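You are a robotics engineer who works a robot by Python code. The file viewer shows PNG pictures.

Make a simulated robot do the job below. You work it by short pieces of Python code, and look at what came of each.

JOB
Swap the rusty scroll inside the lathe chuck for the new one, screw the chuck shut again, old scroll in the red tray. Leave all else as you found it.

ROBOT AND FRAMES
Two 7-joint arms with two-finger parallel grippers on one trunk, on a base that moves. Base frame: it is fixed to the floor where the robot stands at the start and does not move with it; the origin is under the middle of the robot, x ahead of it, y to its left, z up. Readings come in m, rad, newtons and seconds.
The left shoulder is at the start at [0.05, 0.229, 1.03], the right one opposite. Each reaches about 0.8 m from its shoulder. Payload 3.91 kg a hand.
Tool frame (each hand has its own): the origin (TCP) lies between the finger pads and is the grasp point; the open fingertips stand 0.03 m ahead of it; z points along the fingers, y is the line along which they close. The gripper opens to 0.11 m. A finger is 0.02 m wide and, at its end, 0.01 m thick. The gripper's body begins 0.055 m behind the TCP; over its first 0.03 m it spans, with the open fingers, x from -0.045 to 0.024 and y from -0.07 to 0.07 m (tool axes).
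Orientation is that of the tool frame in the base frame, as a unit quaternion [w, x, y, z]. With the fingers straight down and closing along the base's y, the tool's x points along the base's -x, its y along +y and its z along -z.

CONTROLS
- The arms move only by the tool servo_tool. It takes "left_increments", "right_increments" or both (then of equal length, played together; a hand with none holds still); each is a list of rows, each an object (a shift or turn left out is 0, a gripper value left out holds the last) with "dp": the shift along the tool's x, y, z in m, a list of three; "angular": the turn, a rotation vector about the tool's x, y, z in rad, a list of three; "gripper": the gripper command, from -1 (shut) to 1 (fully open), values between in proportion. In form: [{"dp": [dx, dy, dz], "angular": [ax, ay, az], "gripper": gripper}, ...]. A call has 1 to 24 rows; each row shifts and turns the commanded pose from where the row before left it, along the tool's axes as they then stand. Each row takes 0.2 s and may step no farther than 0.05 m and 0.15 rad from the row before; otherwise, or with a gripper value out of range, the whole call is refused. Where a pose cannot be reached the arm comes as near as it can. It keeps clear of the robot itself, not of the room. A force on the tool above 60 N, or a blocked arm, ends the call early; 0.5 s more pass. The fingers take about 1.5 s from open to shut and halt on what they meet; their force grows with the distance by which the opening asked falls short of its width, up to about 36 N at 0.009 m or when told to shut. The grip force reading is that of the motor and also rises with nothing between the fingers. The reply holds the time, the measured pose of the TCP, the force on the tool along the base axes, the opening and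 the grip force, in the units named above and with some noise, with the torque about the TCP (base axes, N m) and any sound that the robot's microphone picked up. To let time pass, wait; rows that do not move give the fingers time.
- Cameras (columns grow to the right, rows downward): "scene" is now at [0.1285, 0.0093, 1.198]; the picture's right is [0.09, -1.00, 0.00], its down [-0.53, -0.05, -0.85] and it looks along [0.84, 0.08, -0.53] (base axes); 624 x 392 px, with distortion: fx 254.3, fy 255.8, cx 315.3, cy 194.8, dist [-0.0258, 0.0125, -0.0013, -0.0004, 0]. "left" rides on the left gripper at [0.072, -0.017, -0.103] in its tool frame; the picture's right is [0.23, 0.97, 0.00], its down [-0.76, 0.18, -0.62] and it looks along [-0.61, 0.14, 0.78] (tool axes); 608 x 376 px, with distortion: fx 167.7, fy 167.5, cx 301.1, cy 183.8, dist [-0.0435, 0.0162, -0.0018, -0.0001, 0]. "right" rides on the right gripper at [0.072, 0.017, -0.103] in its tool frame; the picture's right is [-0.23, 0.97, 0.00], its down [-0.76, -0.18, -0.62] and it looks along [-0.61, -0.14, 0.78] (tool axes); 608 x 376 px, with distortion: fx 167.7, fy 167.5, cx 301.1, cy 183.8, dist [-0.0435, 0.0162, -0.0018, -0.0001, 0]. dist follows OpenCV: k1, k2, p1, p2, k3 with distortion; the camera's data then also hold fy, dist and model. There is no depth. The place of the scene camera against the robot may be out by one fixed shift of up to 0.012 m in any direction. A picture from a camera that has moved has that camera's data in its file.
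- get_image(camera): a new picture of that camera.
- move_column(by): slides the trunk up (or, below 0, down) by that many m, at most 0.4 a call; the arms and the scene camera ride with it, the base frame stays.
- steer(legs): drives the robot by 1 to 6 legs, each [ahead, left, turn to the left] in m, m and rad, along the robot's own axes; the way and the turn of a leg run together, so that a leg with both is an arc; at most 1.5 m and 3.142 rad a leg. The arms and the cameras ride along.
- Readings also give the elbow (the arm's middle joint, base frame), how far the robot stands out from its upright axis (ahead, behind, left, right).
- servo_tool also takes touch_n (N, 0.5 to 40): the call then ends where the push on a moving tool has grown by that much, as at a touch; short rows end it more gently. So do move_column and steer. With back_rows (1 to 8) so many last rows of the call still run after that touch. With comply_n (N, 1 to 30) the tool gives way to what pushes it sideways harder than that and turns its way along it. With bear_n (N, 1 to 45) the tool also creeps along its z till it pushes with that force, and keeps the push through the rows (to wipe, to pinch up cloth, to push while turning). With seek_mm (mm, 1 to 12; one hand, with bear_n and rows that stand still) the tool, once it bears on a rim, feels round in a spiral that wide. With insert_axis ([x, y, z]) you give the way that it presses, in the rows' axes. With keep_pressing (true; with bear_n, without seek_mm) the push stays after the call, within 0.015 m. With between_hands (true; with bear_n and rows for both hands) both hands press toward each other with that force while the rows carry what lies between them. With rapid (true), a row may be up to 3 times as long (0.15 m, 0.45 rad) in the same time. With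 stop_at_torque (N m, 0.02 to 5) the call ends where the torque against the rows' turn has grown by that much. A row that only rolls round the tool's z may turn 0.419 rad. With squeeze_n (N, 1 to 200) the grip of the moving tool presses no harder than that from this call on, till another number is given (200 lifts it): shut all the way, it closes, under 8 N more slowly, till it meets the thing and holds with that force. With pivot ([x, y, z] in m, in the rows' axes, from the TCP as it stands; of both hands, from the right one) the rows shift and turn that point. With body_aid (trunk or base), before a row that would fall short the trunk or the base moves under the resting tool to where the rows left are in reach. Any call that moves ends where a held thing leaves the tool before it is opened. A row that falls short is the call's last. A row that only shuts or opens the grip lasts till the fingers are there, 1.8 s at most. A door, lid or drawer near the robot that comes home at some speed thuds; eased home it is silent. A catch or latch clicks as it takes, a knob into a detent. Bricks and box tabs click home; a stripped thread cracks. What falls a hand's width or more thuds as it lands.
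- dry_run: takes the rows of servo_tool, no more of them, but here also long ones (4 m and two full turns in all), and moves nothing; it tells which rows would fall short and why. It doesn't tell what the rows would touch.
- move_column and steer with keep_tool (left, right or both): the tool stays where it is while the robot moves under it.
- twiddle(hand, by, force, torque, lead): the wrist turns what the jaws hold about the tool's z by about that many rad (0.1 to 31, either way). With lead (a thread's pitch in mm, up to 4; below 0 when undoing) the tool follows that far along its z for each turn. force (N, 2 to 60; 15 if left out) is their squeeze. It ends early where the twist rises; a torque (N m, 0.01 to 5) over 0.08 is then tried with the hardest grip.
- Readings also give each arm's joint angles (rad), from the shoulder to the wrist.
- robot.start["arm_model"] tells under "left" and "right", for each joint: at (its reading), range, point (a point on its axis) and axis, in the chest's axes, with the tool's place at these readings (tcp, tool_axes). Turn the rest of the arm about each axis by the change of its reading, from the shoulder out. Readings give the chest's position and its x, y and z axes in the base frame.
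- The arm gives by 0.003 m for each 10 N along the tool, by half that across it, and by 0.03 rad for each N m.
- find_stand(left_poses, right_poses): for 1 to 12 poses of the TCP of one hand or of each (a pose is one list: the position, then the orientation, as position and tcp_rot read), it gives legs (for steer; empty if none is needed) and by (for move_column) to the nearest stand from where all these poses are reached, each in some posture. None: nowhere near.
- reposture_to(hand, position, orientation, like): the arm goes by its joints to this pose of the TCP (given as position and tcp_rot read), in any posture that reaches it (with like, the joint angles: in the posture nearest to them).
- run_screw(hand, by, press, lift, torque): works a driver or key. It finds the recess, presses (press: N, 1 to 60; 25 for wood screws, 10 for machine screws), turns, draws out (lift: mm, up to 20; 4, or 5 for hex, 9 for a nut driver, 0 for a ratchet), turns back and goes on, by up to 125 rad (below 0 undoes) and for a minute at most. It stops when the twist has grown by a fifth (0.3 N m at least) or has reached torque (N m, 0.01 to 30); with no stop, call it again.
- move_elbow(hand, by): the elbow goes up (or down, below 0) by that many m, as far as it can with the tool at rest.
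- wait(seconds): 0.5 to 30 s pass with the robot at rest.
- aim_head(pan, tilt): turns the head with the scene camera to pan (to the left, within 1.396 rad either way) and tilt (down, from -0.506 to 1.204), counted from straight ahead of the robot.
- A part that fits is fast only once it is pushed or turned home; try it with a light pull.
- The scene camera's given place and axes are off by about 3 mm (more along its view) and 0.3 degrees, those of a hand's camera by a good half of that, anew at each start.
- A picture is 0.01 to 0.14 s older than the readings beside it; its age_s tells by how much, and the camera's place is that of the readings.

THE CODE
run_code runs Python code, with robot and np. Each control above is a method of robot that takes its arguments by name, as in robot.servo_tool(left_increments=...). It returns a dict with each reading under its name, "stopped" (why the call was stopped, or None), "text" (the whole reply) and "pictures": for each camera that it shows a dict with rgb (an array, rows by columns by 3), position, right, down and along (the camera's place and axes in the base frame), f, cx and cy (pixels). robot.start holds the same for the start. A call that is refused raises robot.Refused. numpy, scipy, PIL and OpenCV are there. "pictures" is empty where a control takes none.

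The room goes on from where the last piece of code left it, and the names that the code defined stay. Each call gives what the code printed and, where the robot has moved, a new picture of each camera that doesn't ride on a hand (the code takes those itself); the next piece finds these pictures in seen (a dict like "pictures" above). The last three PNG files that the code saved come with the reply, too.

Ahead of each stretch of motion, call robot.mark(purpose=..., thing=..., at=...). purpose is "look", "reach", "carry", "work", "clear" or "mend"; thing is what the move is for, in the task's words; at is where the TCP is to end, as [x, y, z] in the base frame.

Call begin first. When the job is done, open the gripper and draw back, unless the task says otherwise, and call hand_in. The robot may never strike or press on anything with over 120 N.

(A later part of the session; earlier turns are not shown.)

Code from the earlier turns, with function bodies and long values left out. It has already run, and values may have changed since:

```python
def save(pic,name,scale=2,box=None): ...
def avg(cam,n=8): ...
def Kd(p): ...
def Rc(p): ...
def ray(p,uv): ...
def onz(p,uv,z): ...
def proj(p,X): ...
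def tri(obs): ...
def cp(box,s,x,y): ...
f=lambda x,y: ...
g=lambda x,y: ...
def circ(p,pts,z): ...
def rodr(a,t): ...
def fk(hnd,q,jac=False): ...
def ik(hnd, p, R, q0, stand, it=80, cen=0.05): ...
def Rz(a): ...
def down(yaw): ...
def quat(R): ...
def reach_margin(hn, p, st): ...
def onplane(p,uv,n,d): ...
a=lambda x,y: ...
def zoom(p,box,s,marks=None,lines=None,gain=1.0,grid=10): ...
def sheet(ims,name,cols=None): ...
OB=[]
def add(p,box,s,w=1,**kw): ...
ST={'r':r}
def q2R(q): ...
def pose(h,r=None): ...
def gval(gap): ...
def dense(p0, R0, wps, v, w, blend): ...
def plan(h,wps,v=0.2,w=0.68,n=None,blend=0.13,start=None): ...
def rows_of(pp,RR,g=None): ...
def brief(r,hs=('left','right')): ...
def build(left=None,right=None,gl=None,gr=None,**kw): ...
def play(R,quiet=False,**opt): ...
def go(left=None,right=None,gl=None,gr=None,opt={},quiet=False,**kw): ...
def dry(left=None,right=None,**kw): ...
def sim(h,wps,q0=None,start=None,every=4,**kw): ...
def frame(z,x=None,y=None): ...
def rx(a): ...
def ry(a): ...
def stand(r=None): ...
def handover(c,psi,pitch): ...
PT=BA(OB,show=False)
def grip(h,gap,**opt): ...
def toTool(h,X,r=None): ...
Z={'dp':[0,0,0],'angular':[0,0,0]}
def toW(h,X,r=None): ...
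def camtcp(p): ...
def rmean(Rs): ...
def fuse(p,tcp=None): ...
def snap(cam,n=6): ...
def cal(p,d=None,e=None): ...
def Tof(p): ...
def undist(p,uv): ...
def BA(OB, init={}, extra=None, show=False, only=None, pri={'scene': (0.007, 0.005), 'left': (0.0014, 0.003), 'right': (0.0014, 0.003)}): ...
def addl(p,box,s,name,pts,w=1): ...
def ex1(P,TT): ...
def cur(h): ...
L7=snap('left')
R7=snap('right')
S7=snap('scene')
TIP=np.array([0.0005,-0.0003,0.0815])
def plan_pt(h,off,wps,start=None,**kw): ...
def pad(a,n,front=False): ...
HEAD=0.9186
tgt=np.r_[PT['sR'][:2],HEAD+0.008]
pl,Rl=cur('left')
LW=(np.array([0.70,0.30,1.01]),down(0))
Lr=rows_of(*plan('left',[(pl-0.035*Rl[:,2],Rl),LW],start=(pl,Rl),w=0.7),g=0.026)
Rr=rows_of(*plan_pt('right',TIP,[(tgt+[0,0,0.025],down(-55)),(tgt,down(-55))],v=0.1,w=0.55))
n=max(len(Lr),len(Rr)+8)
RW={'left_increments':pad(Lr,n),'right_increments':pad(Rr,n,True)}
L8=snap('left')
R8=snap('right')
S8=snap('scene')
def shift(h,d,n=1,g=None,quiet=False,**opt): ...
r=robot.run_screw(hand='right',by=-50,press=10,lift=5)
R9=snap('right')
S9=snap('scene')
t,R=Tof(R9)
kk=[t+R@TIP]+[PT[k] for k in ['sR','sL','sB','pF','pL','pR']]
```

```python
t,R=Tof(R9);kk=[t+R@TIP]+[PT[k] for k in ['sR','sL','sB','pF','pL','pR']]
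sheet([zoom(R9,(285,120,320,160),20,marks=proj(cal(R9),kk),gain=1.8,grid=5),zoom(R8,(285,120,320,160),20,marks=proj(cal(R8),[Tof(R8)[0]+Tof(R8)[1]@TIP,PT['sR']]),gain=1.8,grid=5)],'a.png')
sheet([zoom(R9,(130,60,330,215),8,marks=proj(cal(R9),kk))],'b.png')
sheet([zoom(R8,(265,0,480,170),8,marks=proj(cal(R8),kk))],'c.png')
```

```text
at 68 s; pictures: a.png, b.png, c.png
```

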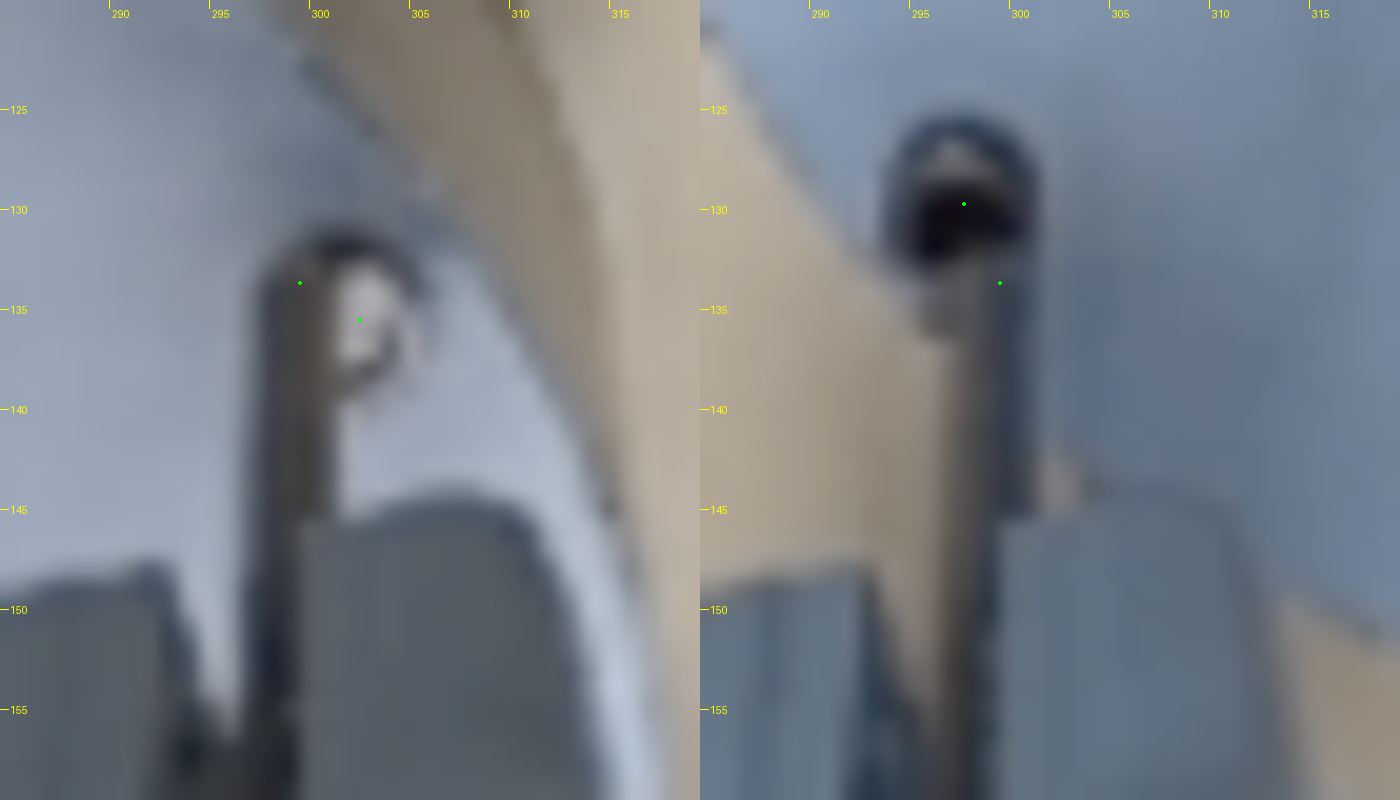

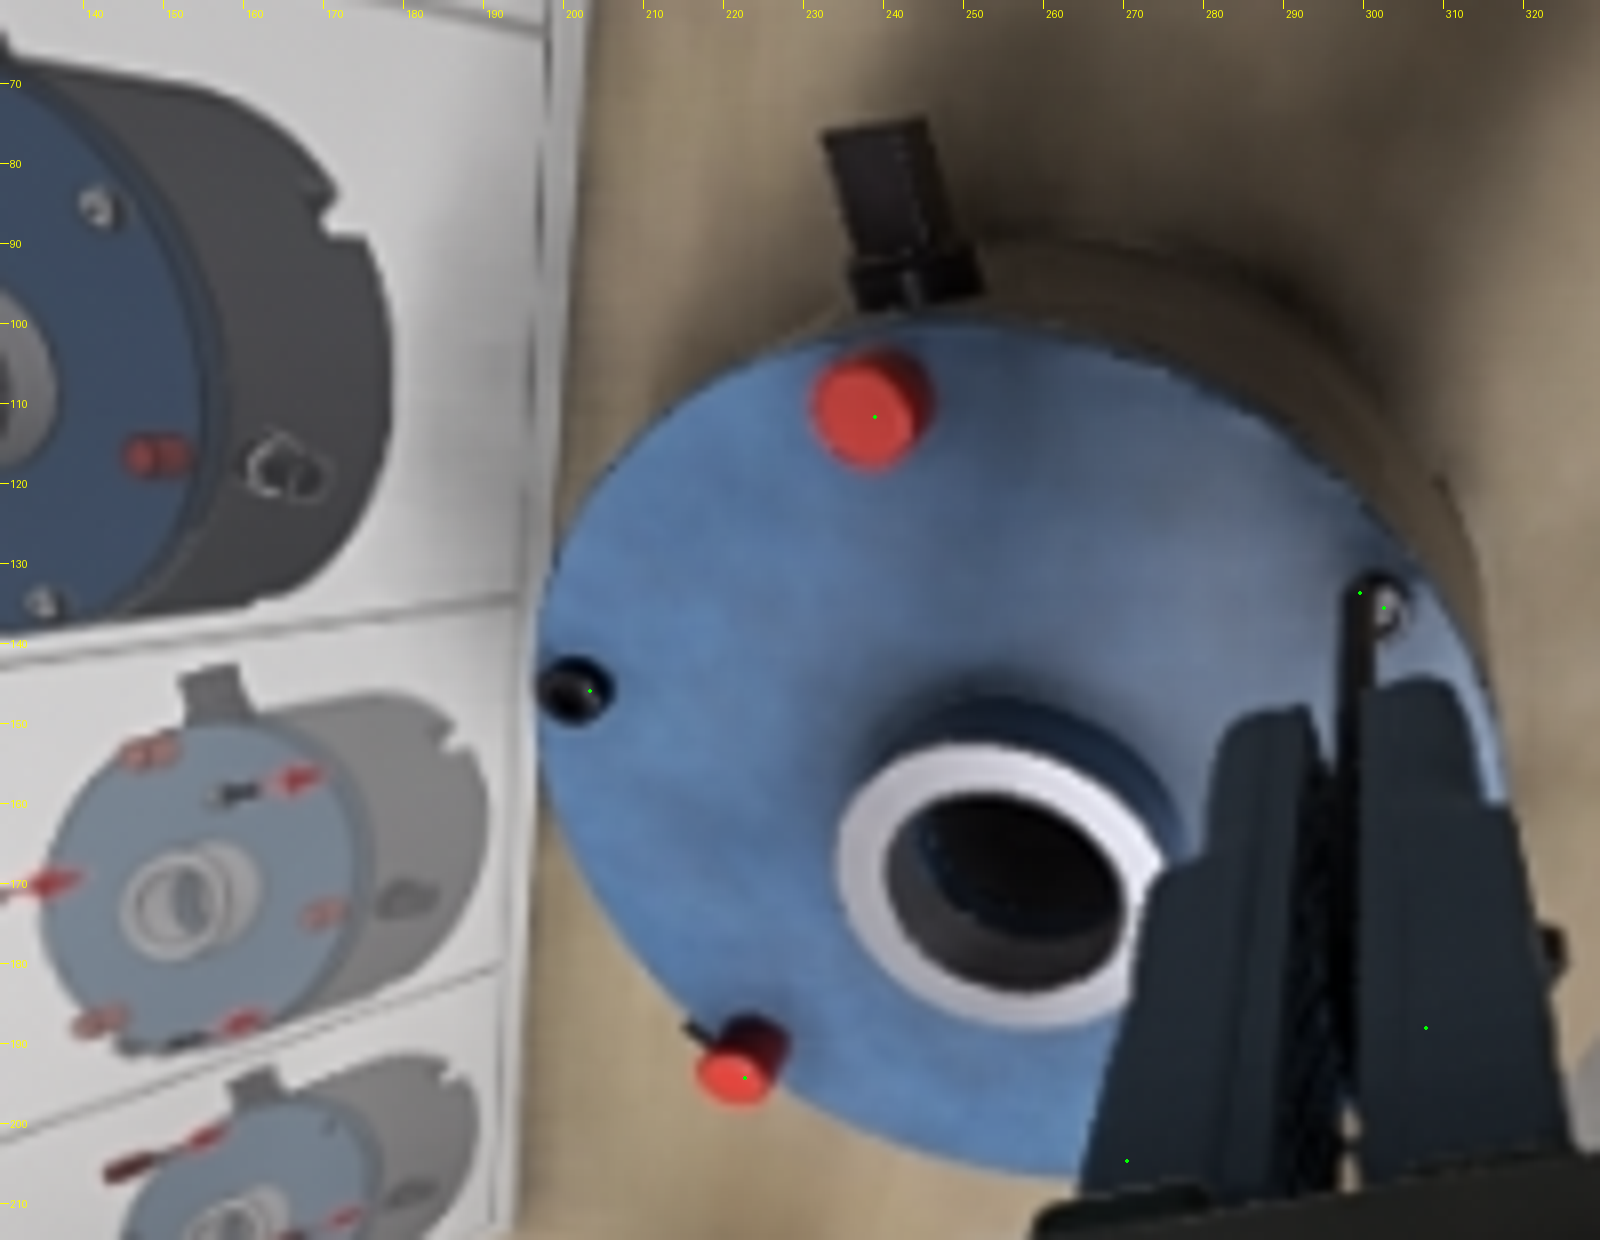

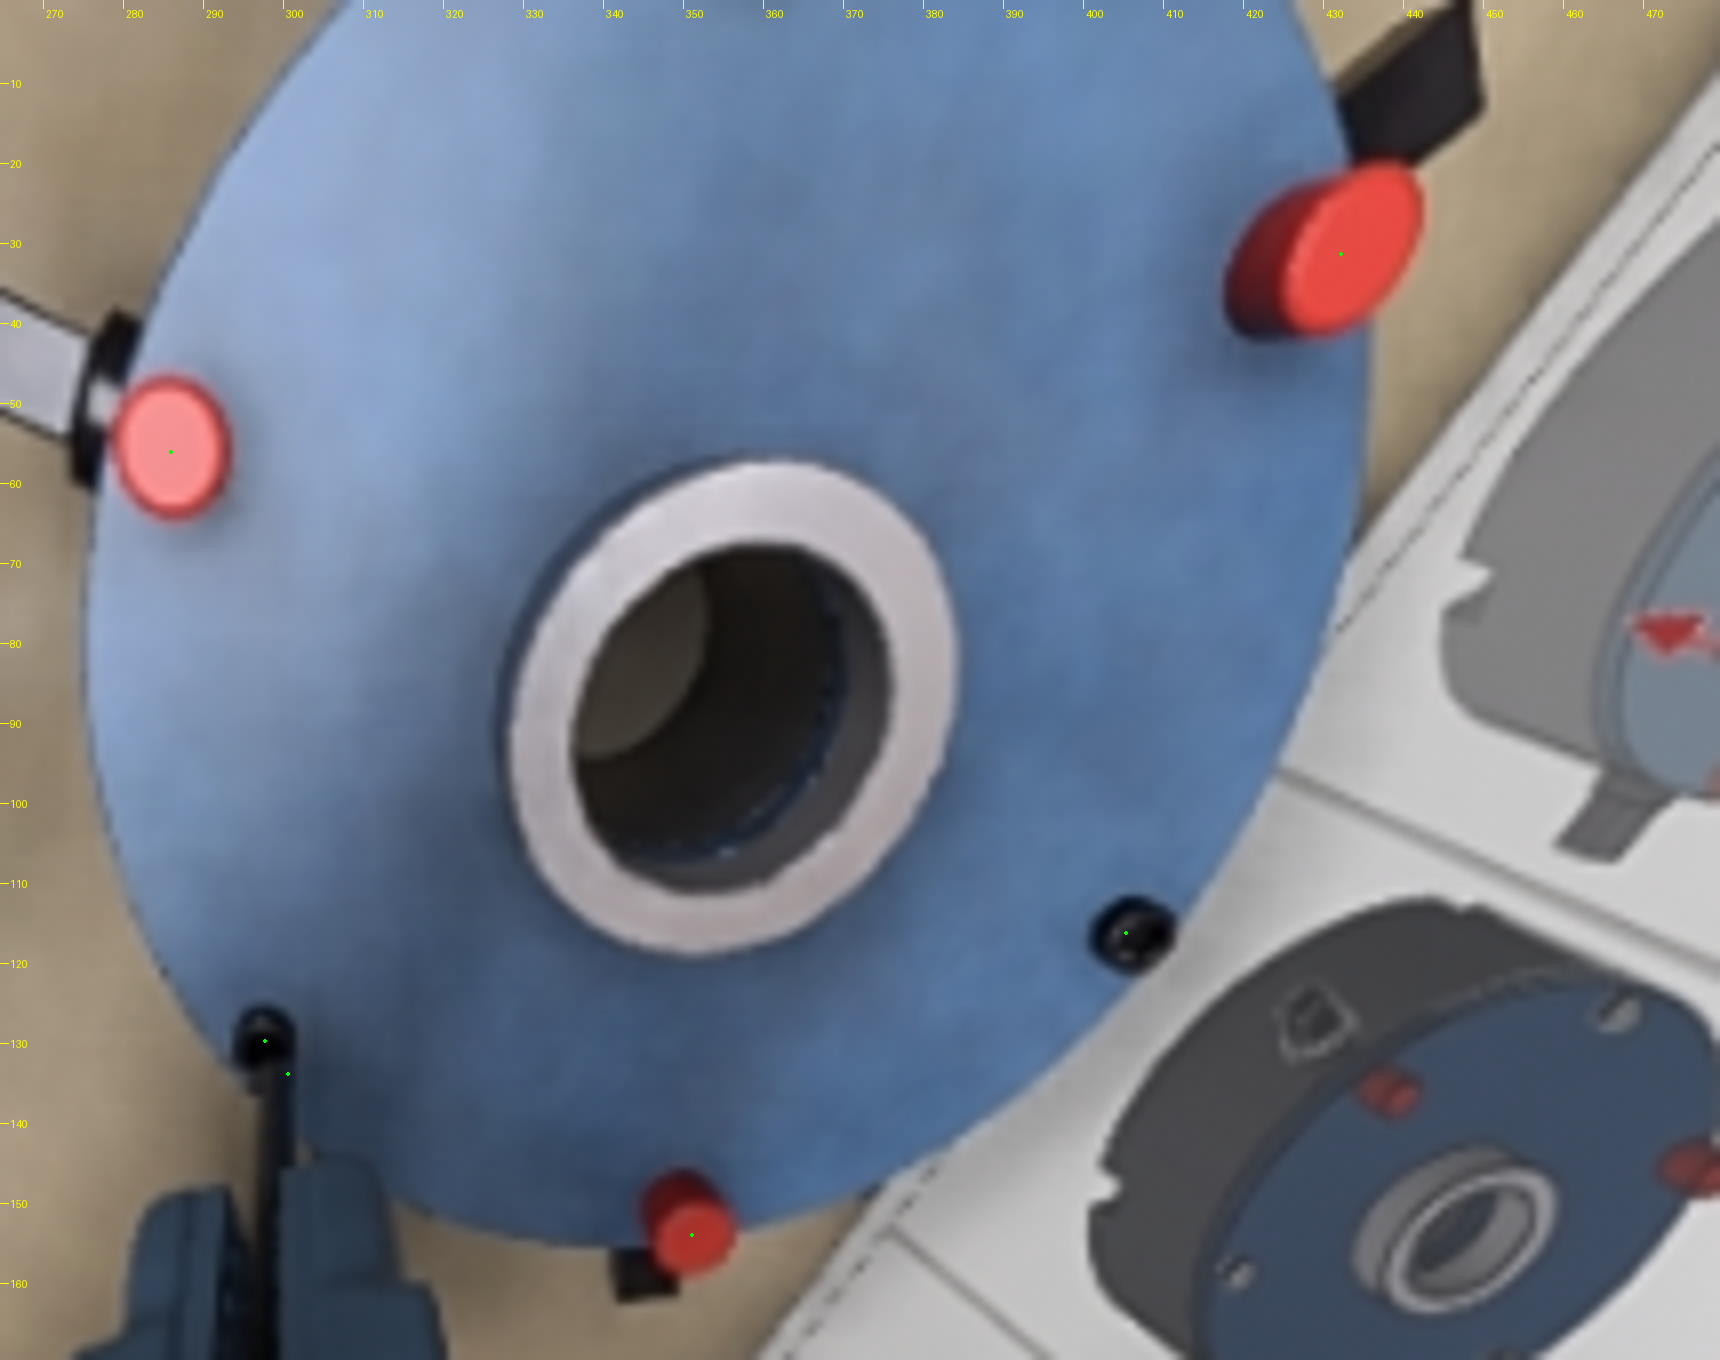

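```python
add(R9,(130,60),8,pR=(864,417),sB=(574,691),pL=(734,1079));add(R9,(285,120),20,w=0.5,sR=(352,322))
add(R8,(265,0),8,pF=(171,447),pL=(1352,249),sB=(1133,935))
add(L8,(0,0),2.5,w=0.6,sL=(331,109),pL=(379,311),sB=(274,346))
add(R7,(240,90),7,pF=(122,150),sR=(237,523))
add(L7,(240,0),5,w=0.6,t7=(279,868));add(L7,(240,0),5,w=0.6,sx=(208,245))
OB.pop()
add(R7,(240,90),7,w=0.4,t7=(415,308))
add(R8,(285,120),20,w=0.5,t8=(287,283));add(S8,(210,90),7,w=0.6,t8=(662,447),sR=(663,484),sL=(143,546),pL=(142,314),pF=(411,603),sB=(386,227))
add(R9,(285,120),20,w=0.7,t9=(296,287))
def ex2(P,TT):
    r=[]
    for n,p in [('t7',R7),('t8',R8),('t9',R9)]:
        t,R=TT(p);r+=list(((P[n]-t)@R-P['TIP'])/2e-4)
    return r+[P['TIP'][1]/1e-3]
EX=[ex1,ex2]
ini={'TIP':TIP}
for n,p in [('t7',R7),('t8',R8),('t9',R9)]: ini[n]=Tof(p)[0]+Tof(p)[1]@TIP
BA(OB,init=ini,extra=EX,show=True,only=['TIP','t7','t8','t9','sR','sL','sB','pF','pL','pR'])
print(R9['e']*1e3,R8['e']*1e3)
```

```text
scene [-6.1   5.34  9.81  1.57  0.49 -6.14] [1.13 1.29 1.06 2.39 2.02 1.93]
left [ 0.11 -0.71 -0.59 -2.64  2.91 -1.96] [0.37 0.57 0.6  2.26 1.55 1.65]
right [ 1.46 -0.84  0.68 -1.9   0.75 -0.41] [0.54 0.55 0.65 1.74 1.69 1.68]
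TIP [ 0.0004 -0.0003  0.0819] [0.6 0.5 1.1] []
pF [0.6196 0.0701 0.9255] [0.3 0.3 0.6] [[0.1, 0.3], [-0.1, -0.0], [0.1, 0.4], [-0.0, 0.1], [-0.0, 0.1], [-0.1, 0.0], [0.1, -0.2], [0.1, 0.0], [-0.0, 0.1], [0.3, -0.1], [-0.0, 0.1]]
pL [0.7279 0.1316 0.9251] [0.4 0.4 0.6] [[-0.1, 0.1], [0.0, 0.3], [-0.1, -0.2], [-0.1, 0.0], [-0.0, 0.2], [-0.2, -0.1], [-0.1, -0.2], [0.1, -0.0], [-0.0, -0.0], [-0.8, 0.5], [-0.0, -0.0]]
pR [0.7266 0.007  0.9254] [0.4 0.3 0.6] [[-0.0, 0.2], [-0.1, -0.0], [0.0, 0.2], [0.1, -0.1], [0.1, -0.1], [0.1, 0.1], [-0.0, 0.1], [0.1, 0.0], [0.0, -0.1], [-0.0, -0.0]]
sB [0.7632 0.0688 0.9163] [0.5 0.4 0.6] [[0.2, -0.3], [0.2, 0.2], [0.1, -0.0], [0.0, 0.2], [0.4, -0.0], [0.2, 0.1], [0.1, 0.1], [0.2, -0.0], [-0.1, -0.1], [0.0, -0.2], [-0.1, -0.1]]
sL [0.6563 0.1323 0.916 ] [0.4 0.4 0.6] [[0.0, 0.0], [-0.1, -0.1], [0.1, 0.1], [0.1, -0.1], [-0.0, -0.2], [0.0, -0.0], [-0.2, 0.1], [0.0, -0.2], [0.5, -0.1], [0.1, -0.0]]
sR [0.6547 0.0078 0.9163] [0.3 0.3 0.6] [[0.1, -0.0], [0.0, 0.1], [0.2, -0.1], [0.2, -0.0], [-0.1, -0.2], [0.1, 0.1], [-0.2, 0.1], [0.2, 0.3], [0.2, 0.1], [0.1, 0.1], [-0.5, 0.1], [-0.2, 0.0], [0.1, -0.0]]
t7 [0.6548 0.0405 0.9759] [0.6 0.5 1.1] [[-0.1, -0.1], [0.3, 0.1]]
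t8 [0.6567 0.0077 0.9267] [0.5 0.6 1.1] [[0.2, 0.0], [-0.1, 0.1]]
t9 [0.6586 0.0057 0.9191] [0.5 0.6 1.2] [[-0.2, -0.1]]
[-0.3922  0.0582 -0.376  -0.1426  0.4504  0.2528] [-0.0484 -0.2286 -0.1931 -0.2497  0.2381  0.6465]
at 68 s; pictures: none, as the robot has not moved
```

```python
TIP=PT['TIP'].copy();HEAD=0.919
def yaw_of(R): return np.degrees(np.arctan2(-R[1,0],-R[0,0]))
t,R=Tof(R9);yw=yaw_of(R);print(yw)
tp=t+R@TIP
robot.mark(purpose='mend',thing='front right cover screw (seat the key)',at=[0.6547,0.0078,1.003])
# the arm is pressed by about 5 N, so its aim lies about 1.5 mm lower than the tool
Rr=rows_of(*plan_pt('right',TIP,[(tp+[0,0,0.004],R),(np.r_[PT['sR'][:2],HEAD+0.004],down(yw))],start=(t,R),v=0.015,blend=0.05))
r=play({'right_increments':Rr})
R10=snap('right');S10=snap('scene')
t,R=Tof(R10);kk=[t+R@TIP]+[PT[k] for k in ['sR','sL','sB','pF','pL','pR']];print(kk[0],R[:,2])
sheet([zoom(R10,(285,120,320,160),20,marks=proj(cal(R10),kk),gain=1.8,grid=5),zoom(S10,(285,135,320,175),20,marks=proj(cal(S10),kk),gain=1.5,grid=5)],'a.png')
```

```text
126.23910668663184
t 69.5 stopped: None
  right [0.6551, 0.0084, 1.0015] [0.003, 0.892, -0.451, -0.003] F [1.1, -0.5, 0.3] M [0.02, -0.02, 0.01] gap 0.0044 36.0 q [1.895, 0.183, -1.695, 1.609, -1.248, 1.503, 2.152]
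  ! right joints allow a turn about the tool's z of: [0.873, -5.061]
  ! stops so far: 1
[0.6554 0.0074 0.9201] [-0.0077 -0.002  -1.    ]
at 70 s; pictures: scene, a.png
```

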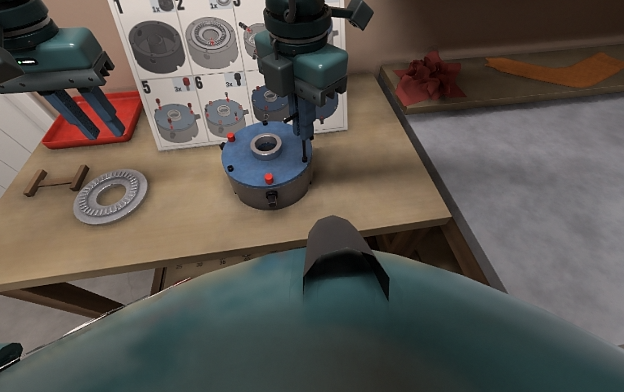

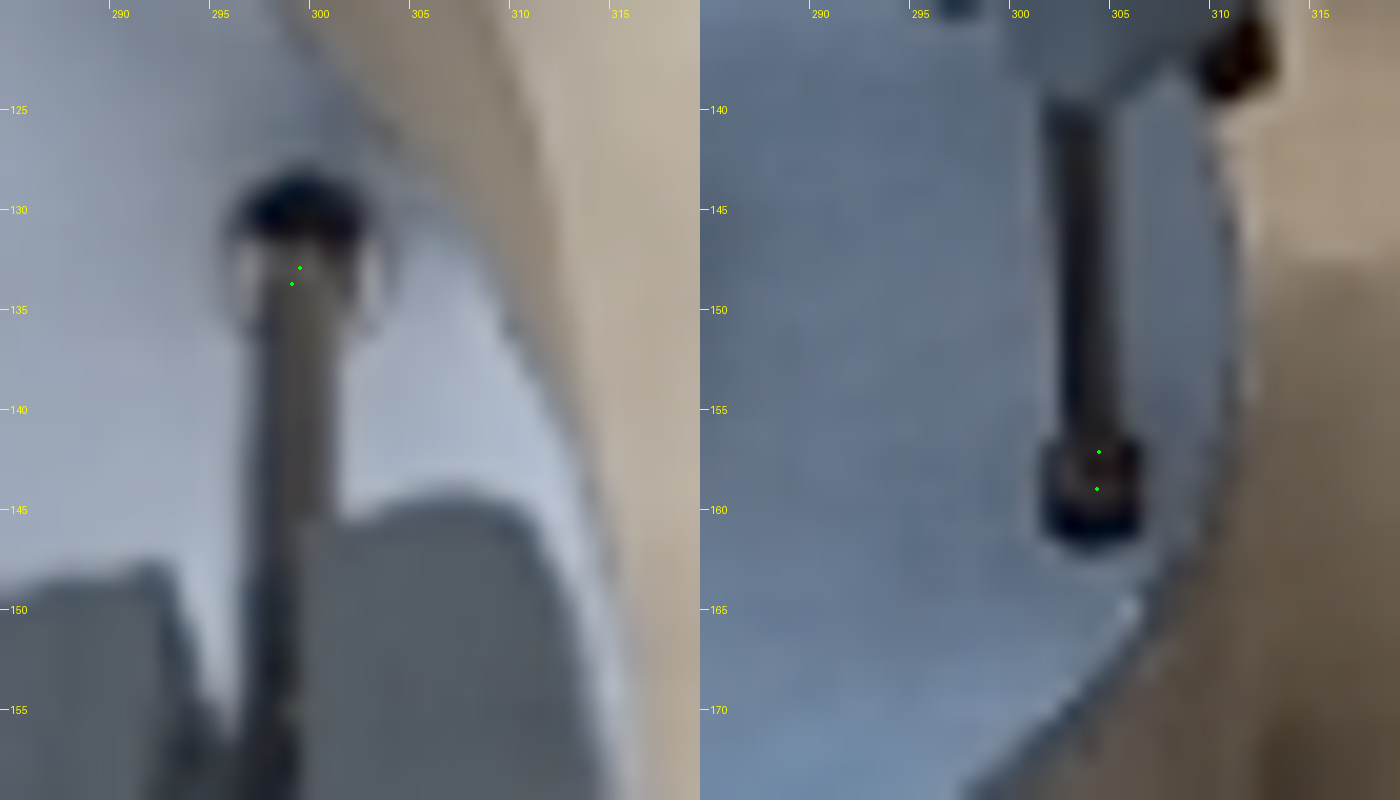

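```python
robot.mark(purpose='work',thing='front right cover screw (undo)',at=[0.6547,0.0078,0.998])
r=play({'right_increments':[{'dp':[0,0.0005,0.0015]}]+[{'angular':[0,0,-0.13]}]*10},bear_n=5,stop_at_torque=0.25)
R11=snap('right');S11=snap('scene')
t,R=Tof(R11);kk=[t+R@TIP]+[PT[k] for k in ['sR','sL','sB','pF','pL','pR']];print(kk[0],R[:,2],yaw_of(R))
sheet([zoom(R11,(285,120,320,160),20,marks=proj(cal(R11),kk),gain=1.8,grid=5),zoom(S11,(285,135,320,175),20,marks=proj(cal(S11),kk),gain=1.5,grid=5)],'a.png')
```

```text
t 72.1 stopped: None
  right [0.6535, 0.0069, 1.0002] [0.003, 0.984, 0.178, 0.0] F [-0.5, -0.6, 7.2] M [-0.06, -0.03, -0.01] gap 0.0044 35.9 q [1.805, 0.19, -1.595, 1.62, -1.342, 1.583, 0.89]
  ! right joints allow a turn about the tool's z of: [2.793, -3.84]
  ! stops so far: 1
[0.655  0.0074 0.9186] [ 0.0009 -0.0054 -1.    ] -159.5404069949833
at 72 s; pictures: scene, a.png
```

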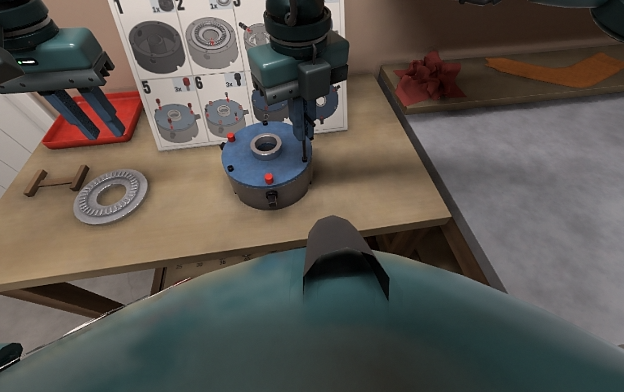

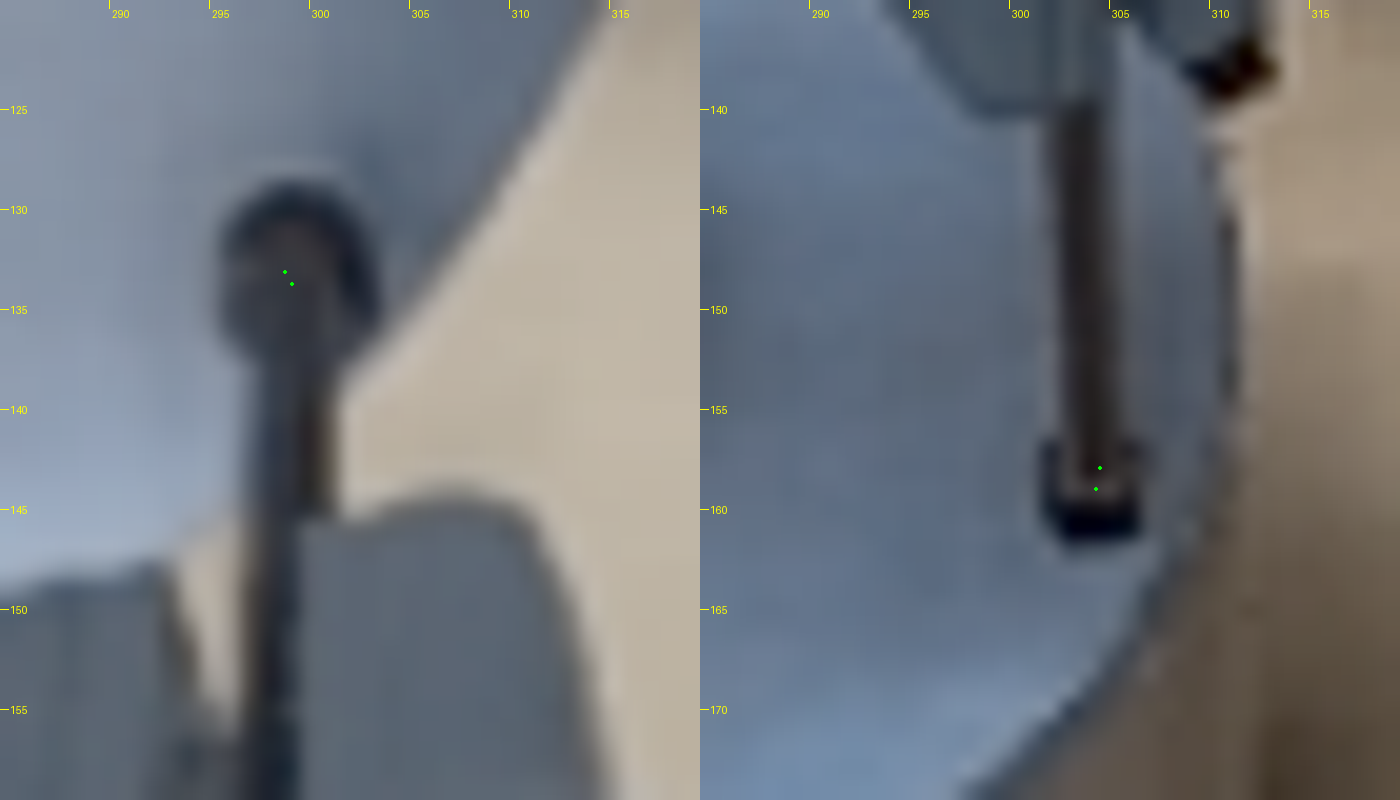

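```python
r=shift('right',[-0.0003,0.0003,0.0065])
R12=snap('right');t,R=Tof(R12);print(t+R@TIP,R[:,2])
r=robot.run_screw(hand='right',by=-50,press=10,lift=5);ST['r']=r;brief(r,['right']);print({k:v for k,v in r.items() if k not in robot.start})
R13=snap('right');S13=snap('scene')
t,R=Tof(R13);kk=[t+R@TIP]+[PT[k] for k in ['sR','sL','sB','pF','pL','pR']];print(kk[0],R[:,2],yaw_of(R))
sheet([zoom(R12,(285,120,320,160),14,gain=1.8,grid=5),zoom(R13,(285,120,320,160),14,marks=proj(cal(R13),kk),gain=1.8,grid=5),zoom(S13,(285,135,320,175),14,marks=proj(cal(S13),kk),gain=1.5,grid=5)],'a.png')
```

```text
t 72.7 stopped: None
  right [0.6531, 0.0071, 1.0031] [0.002, 0.984, 0.179, -0.001] F [0.1, 0.3, -0.6] M [0.01, 0.01, -0.02] gap 0.0044 35.9 q [1.81, 0.192, -1.59, 1.621, -1.335, 1.59, 0.89]
  ! right joints allow a turn about the tool's z of: [2.793, -3.84]
  ! stops so far: 1
[0.6539 0.0077 0.9214] [-0.0018 -0.0041 -1.    ]
t 133.5 stopped: None
  right [0.6542, 0.0071, 1.0067] [0.0, -0.268, 0.963, -0.003] F [-0.1, -0.1, 0.5] M [0.05, 0.0, -0.04] gap 0.0044 35.9 q [1.66, 0.182, -1.405, 1.62, -1.478, 1.751, -2.412]
  ! stops so far: 1
  ! turned: -5.952
{'stops so far': 1, 'turned': -5.952}
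[0.6544 0.0054 0.9255] [ 0.0031 -0.0049 -1.    ] 31.136028857799108
at 134 s; pictures: scene, a.png
```

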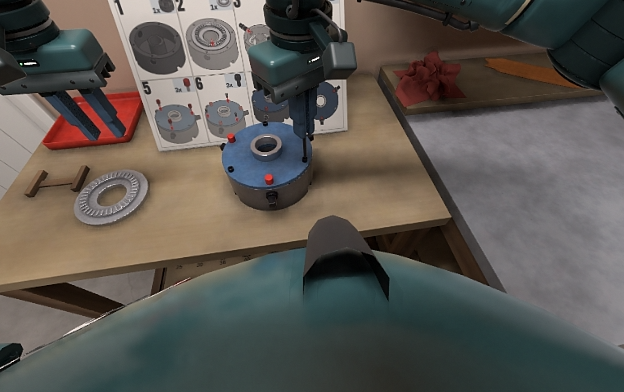

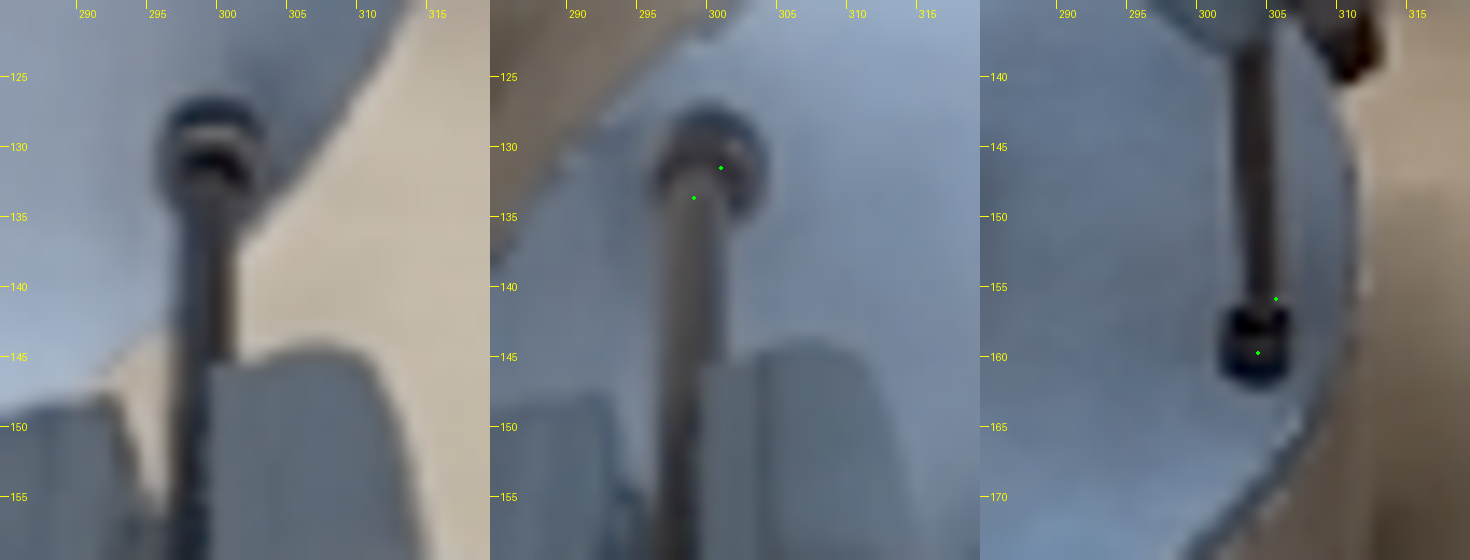

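```python
def roll_path(h,off,wps,dyaw,n=None,start=None,step=0.36,**kw):
    # tip path with a long roll about the vertical (deg), tool upright at the end
    p0,R0=start or cur(h)
    n=max(n or 0,int(np.ceil(abs(np.radians(dyaw))/step))+2)
    y0=yaw_of(R0)
    pp,RR=plan(h,[(w,down(y0)) for w in wps],start=(p0+R0@off,R0),n=n,**kw);n=len(pp)-1
    s=np.r_[0,0.35,0.8,np.ones(n-4),0.8,0.35];s=np.cumsum(s)/s.sum()
    RR=np.array([Rz(dyaw*a)@R for a,R in zip(s,RR)])
    return np.array([p-R@off for p,R in zip(pp,RR)]),RR
t,R=cur('right');tp=t+R@TIP
tgt=np.r_[PT['sL'][:2],HEAD+0.005]
robot.mark(purpose='reach',thing='front left cover screw',at=(tgt+[0,0,0.082]).tolist())
Rr=rows_of(*roll_path('right',TIP,[tp+[0,0,0.015],tgt+[0,0,0.015],tgt],-250,v=0.08))
Lr=pad(rows_of(*plan('left',[([0.68,0.375,1.01],down(0))],v=0.1)),len(Rr))
print(len(Rr),max(np.linalg.norm(x['angular']) for x in Rr))
r=play({'left_increments':Lr,'right_increments':Rr},rapid=True)
def keylook(nm,name='a.png'):
    Rp=snap('right');Sp=snap('scene')
    t,R=Tof(Rp);kk=[t+R@TIP]+[PT[k] for k in ['sR','sL','sB','pF','pL','pR']];print('tip',kk[0],'screw',PT[nm],'z',R[:,2],'yaw',yaw_of(R))
    c=proj(cal(Sp),PT[nm])[0].astype(int)
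    sheet([zoom(Rp,(282,115,317,155),18,marks=proj(cal(Rp),kk),gain=1.8,grid=5),zoom(Sp,(c[0]-17,c[1]-25,c[0]+18,c[1]+15),18,marks=proj(cal(Sp),kk),gain=1.5,grid=5)],name)
    return Rp,Sp
R14,S14=keylook('sL')
```

```text
15 0.32807708878060565
t 137.0 stopped: None
  left [0.6793, 0.3763, 1.0096] [-0.001, 0.002, 1.0, 0.0] F [0.4, -0.1, 0.1] M [0.0, 0.01, 0.0] gap 0.0261 0.1 q [1.567, 1.412, -1.269, 1.97, 1.691, -1.845, 0.752]
  right [0.6561, 0.1329, 1.0055] [-0.003, 0.944, -0.331, -0.001] F [0.4, 0.8, 0.1] M [0.02, 0.0, 0.02] gap 0.0044 36.3 q [1.885, -0.199, -1.651, 1.267, -1.232, 1.525, 1.941]
  ! left joints allow a turn about the tool's z of: [3.665, -2.094]
  ! right joints allow a turn about the tool's z of: [1.047, -4.887]
  ! stops so far: 1
tip [0.6569 0.1331 0.9243] screw [0.6563 0.1323 0.916 ] z [-0.0005  0.0075 -1.    ] yaw 141.35767379578843
at 137 s; pictures: scene, a.png
```

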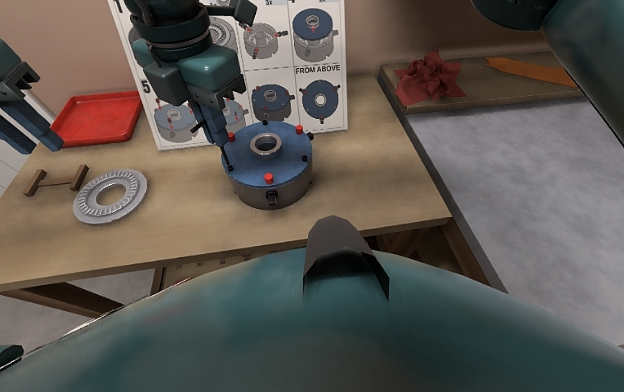

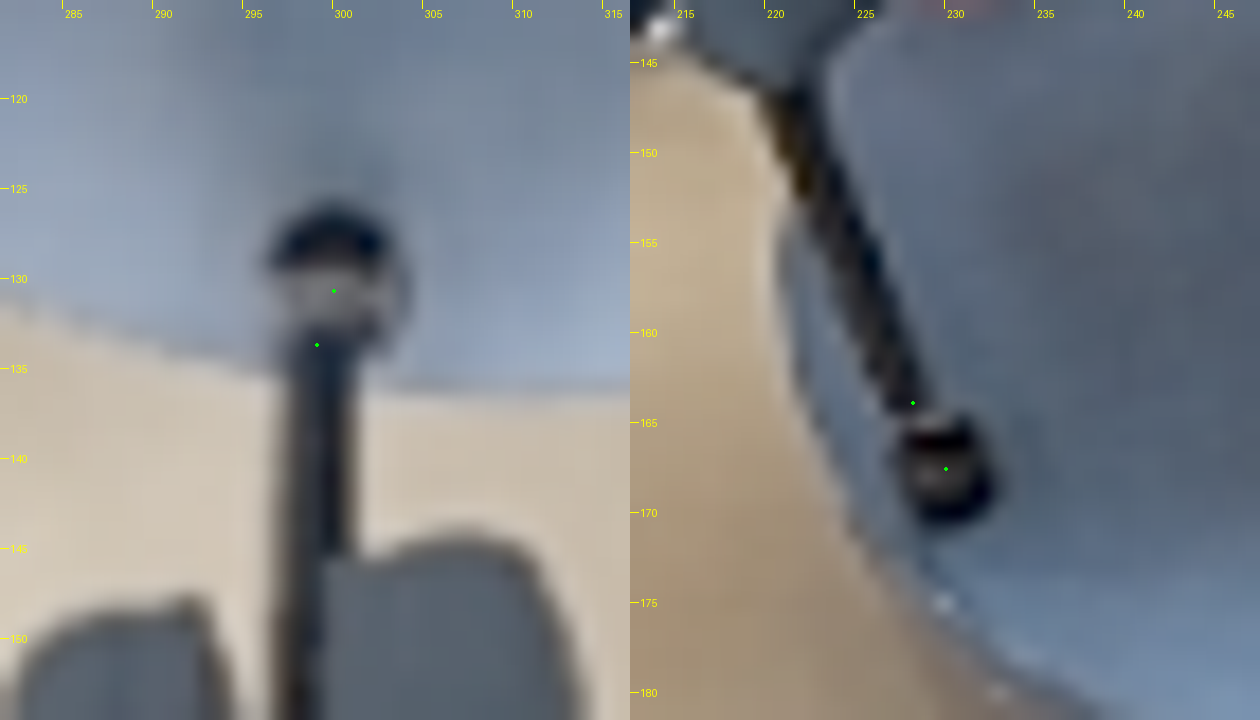

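```python
robot.mark(purpose='work',thing='front left cover screw (break loose)',at=[0.6563,0.1323,0.998])
r=shift('right',[-0.0006,-0.0008,-0.001],quiet=True)
r=robot.run_screw(hand='right',by=-2.5,press=10,lift=5);ST['r']=r;brief(r,['right']);print({k:v for k,v in r.items() if k not in robot.start})
R15,S15=keylook('sL')
```

```text
t 176.7 stopped: None
  right [0.6549, 0.1319, 0.9967] [-0.002, 0.346, 0.938, 0.0] F [0.8, -0.4, -1.1] M [0.0, -0.03, 0.02] gap 0.0044 35.9 q [1.738, -0.199, -1.504, 1.269, -1.419, 1.651, -1.136]
  ! stops so far: 1
  ! turned: -2.478
{'stops so far': 1, 'turned': -2.478}
tip [0.6552 0.1317 0.916 ] screw [0.6563 0.1323 0.916 ] z [-0.0039 -0.0003 -1.    ] yaw -40.532573908258456
at 177 s; pictures: scene, a.png
```

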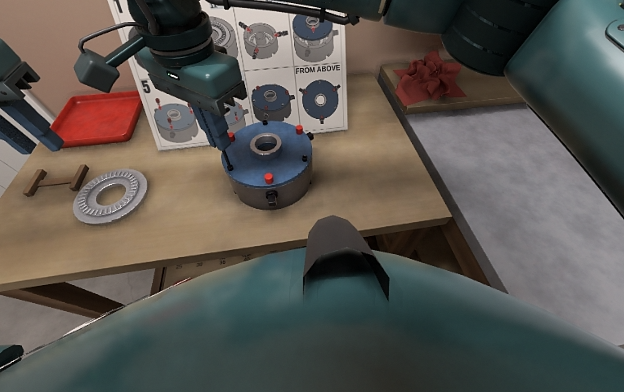

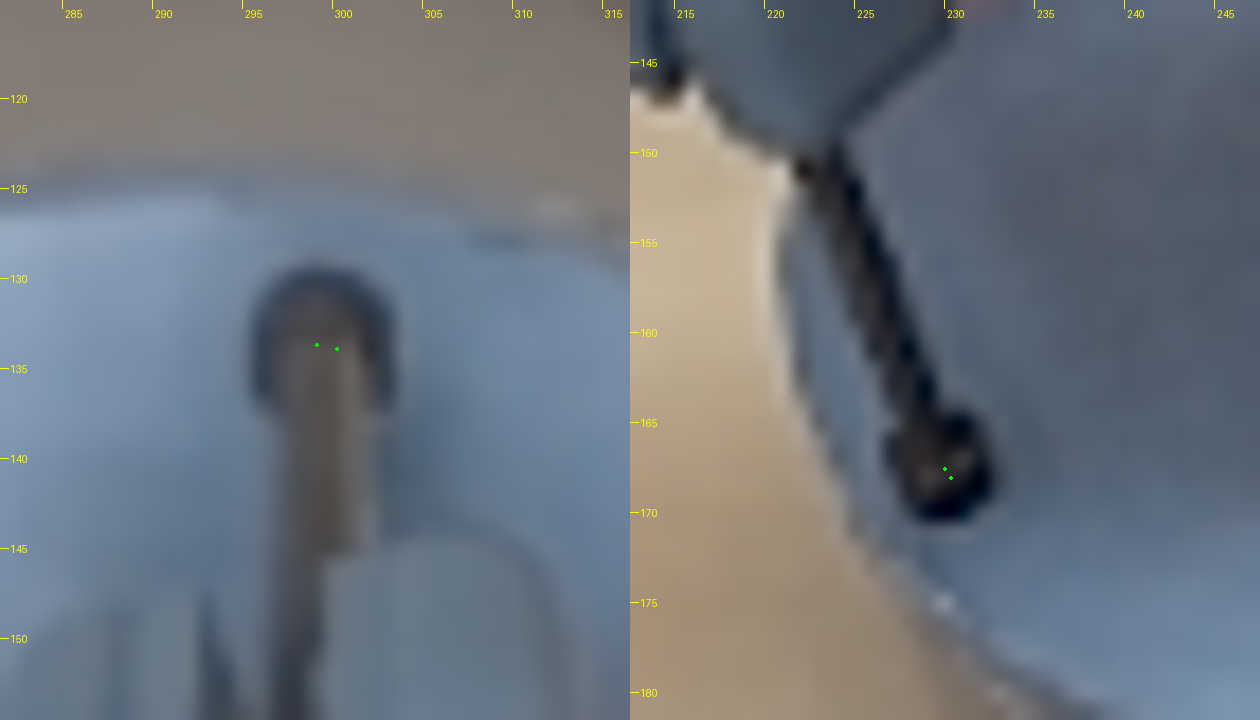

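```python
t,R=cur('right');tp=t+R@TIP
tgt=np.r_[PT['sB'][:2],HEAD+0.005]
robot.mark(purpose='reach',thing='rear cover screw',at=(tgt+[0,0,0.082]).tolist())
up=[{'dp':[0,0,-0.004]},{'dp':[0,0,-0.006]}]
t2=t-0.010*R[:,2];tp=t2+R@TIP
Rr=up+rows_of(*roll_path('right',TIP,[tp+[0,0,0.012],tgt+[0,0,0.014],tgt],-195,v=0.08,start=(t2,R)))
print(len(Rr),max(np.linalg.norm(x.get('angular',[0])) for x in Rr))
r=play({'right_increments':Rr},rapid=True)
R16,S16=keylook('sB')
```

```text
15 0.30118894293303283
t 180.1 stopped: None
  right [0.7643, 0.0689, 1.0037] [-0.001, 0.885, -0.466, -0.001] F [0.7, 0.2, -0.9] M [0.03, 0.05, 0.02] gap 0.0044 36.0 q [1.815, -0.211, -1.695, 0.841, -1.276, 1.6, 1.831]
  ! right joints allow a turn about the tool's z of: [1.222, -4.712]
  ! stops so far: 1
tip [0.7654 0.0687 0.9232] screw [0.7632 0.0688 0.9163] z [-0.0007  0.0025 -1.    ] yaw 124.42476327935547
at 180 s; pictures: scene, a.png
```

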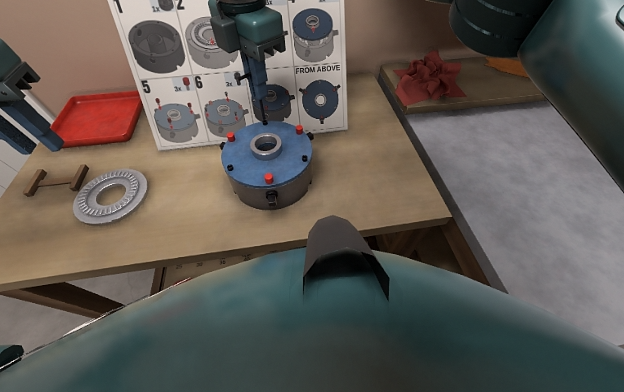

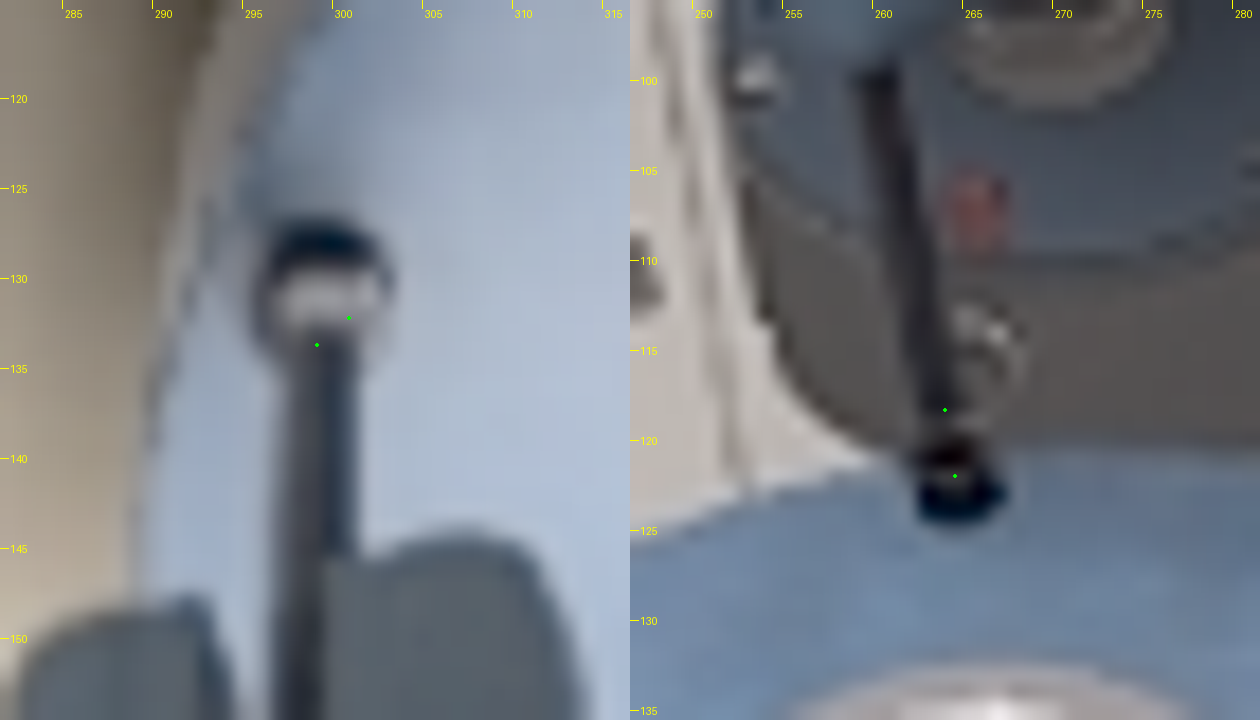

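```python
robot.mark(purpose='work',thing='rear cover screw (break loose)',at=[0.7632,0.0688,0.998])
r=robot.run_screw(hand='right',by=-2.5,press=10,lift=5);ST['r']=r;brief(r,['right']);print({k:v for k,v in r.items() if k not in robot.start})
R17,S17=keylook('sB')
```

```text
t 219.4 stopped: None
  right [0.7635, 0.0683, 0.9976] [-0.001, 0.72, 0.694, -0.002] F [0.0, -0.7, -0.5] M [0.0, -0.03, 0.03] gap 0.0044 36.2 q [1.742, -0.208, -1.578, 0.841, -1.414, 1.655, -0.663]
  ! stops so far: 1
  ! turned: -2.478
{'stops so far': 1, 'turned': -2.478}
tip [0.7632 0.0688 0.9162] screw [0.7632 0.0688 0.9163] z [-0.0047 -0.0016 -1.    ] yaw -92.04899403112265
at 219 s; pictures: scene, a.png
```

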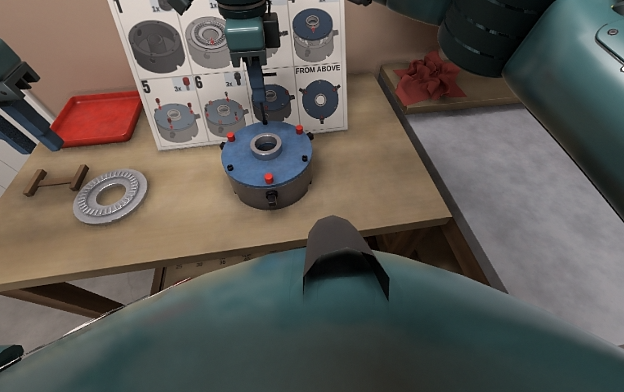

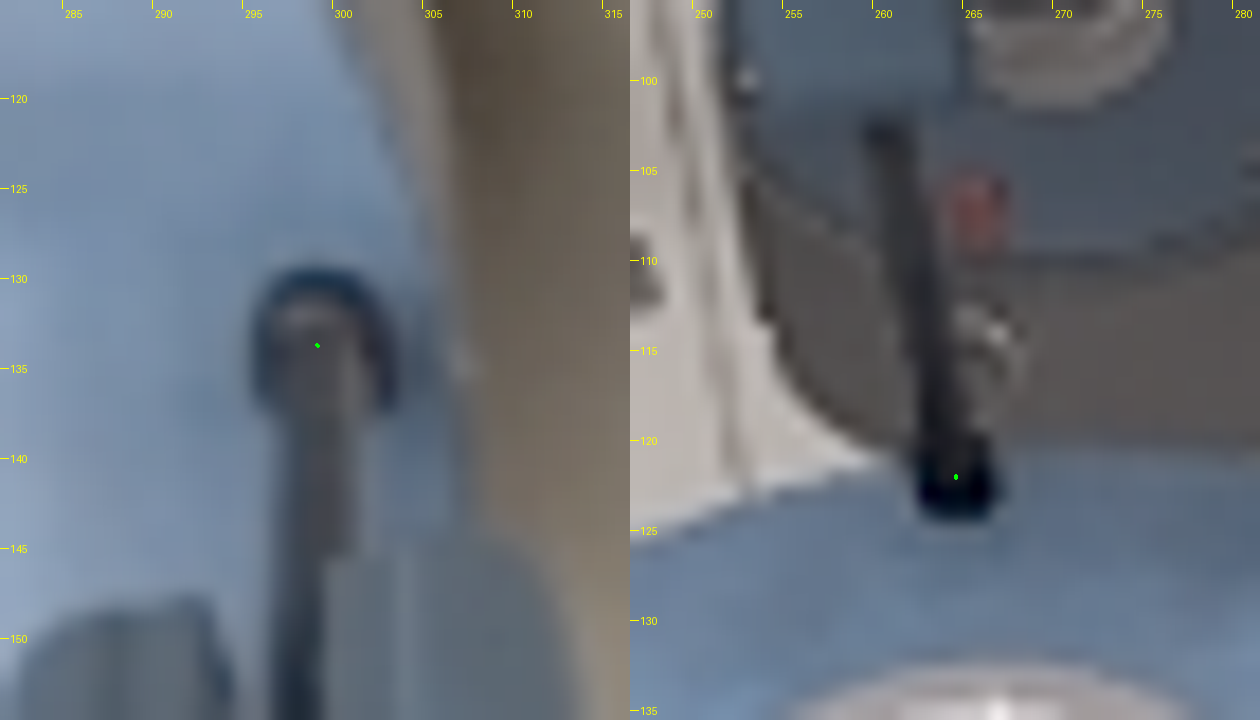

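```python
t,R=cur('right')
RP=(np.array([0.59,-0.23,1.02]),frame([0.25,0.55,-0.8],x=[-0.9,0.4,0]))
t2=t-0.010*R[:,2]
Rr=up+rows_of(*plan('right',[(t2+[0,0,0.03],R),RP],start=(t2,R),v=0.2))
tg=np.r_[PT['sL'][:2],0.957]
Lr=rows_of(*plan('left',[(tg+[0,0.02,0.03],down(0)),(tg,down(0))],start=cur('left'),v=0.18),g=0.018)
print(len(Rr),len(Lr))
n=len(Rr)+4
RW={'left_increments':pad(Lr,n,True),'right_increments':pad(Rr,n)}
print(robot.dry_run(**RW)['text'])
robot.mark(purpose='reach',thing='front left cover screw',at=[0.6563,0.1323,0.945])
r=play(RW)
def look3(marks,h='left',box=(230,70,380,200),s=7,name='a.png',gain=1.3,extra=[]):
    P=snap(h);t,R=Tof(P);g=ST['r'][h+'_finger_gap']/2
    ft=[t+R@np.array([x,y,0.03]) for x,y in [(0,0),(0.008,g),(0.008,-g)]]
    sheet([zoom(P,box,s,marks=proj(cal(P),list(marks)+ft),gain=gain)]+extra,name);return P
F6=lambda:[PT[k] for k in ['sR','sL','sB','pF','pL','pR']]
L18=look3(F6());print(Tof(L18)[0])
R18=snap('right');save(R18,'b.png',2.5)
```

```text
16 10
every row is in reach
t 223.9 stopped: None
  left [0.657, 0.1325, 0.9578] [0.002, 0.001, 1.0, 0.0] F [0.3, 0.0, -0.1] M [-0.03, -0.01, 0.03] gap 0.018 0.2 q [1.491, 0.752, -1.36, 2.044, 1.583, -1.737, 1.466]
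  right [0.5919, -0.231, 1.0178] [0.068, 0.196, 0.927, 0.311] F [-0.2, -0.4, 0.4] M [-0.01, -0.06, 0.0] gap 0.0044 36.1 q [1.398, 1.321, -1.178, 2.107, -1.155, 1.229, -2.143]
  ! left joints allow a turn about the tool's z of: [4.363, -1.396]
  ! right joints allow a turn about the tool's z of: [5.236, -0.873]
  ! stops so far: 1
[0.6572 0.1333 0.9576]
at 224 s; pictures: scene, a.png, b.png
```

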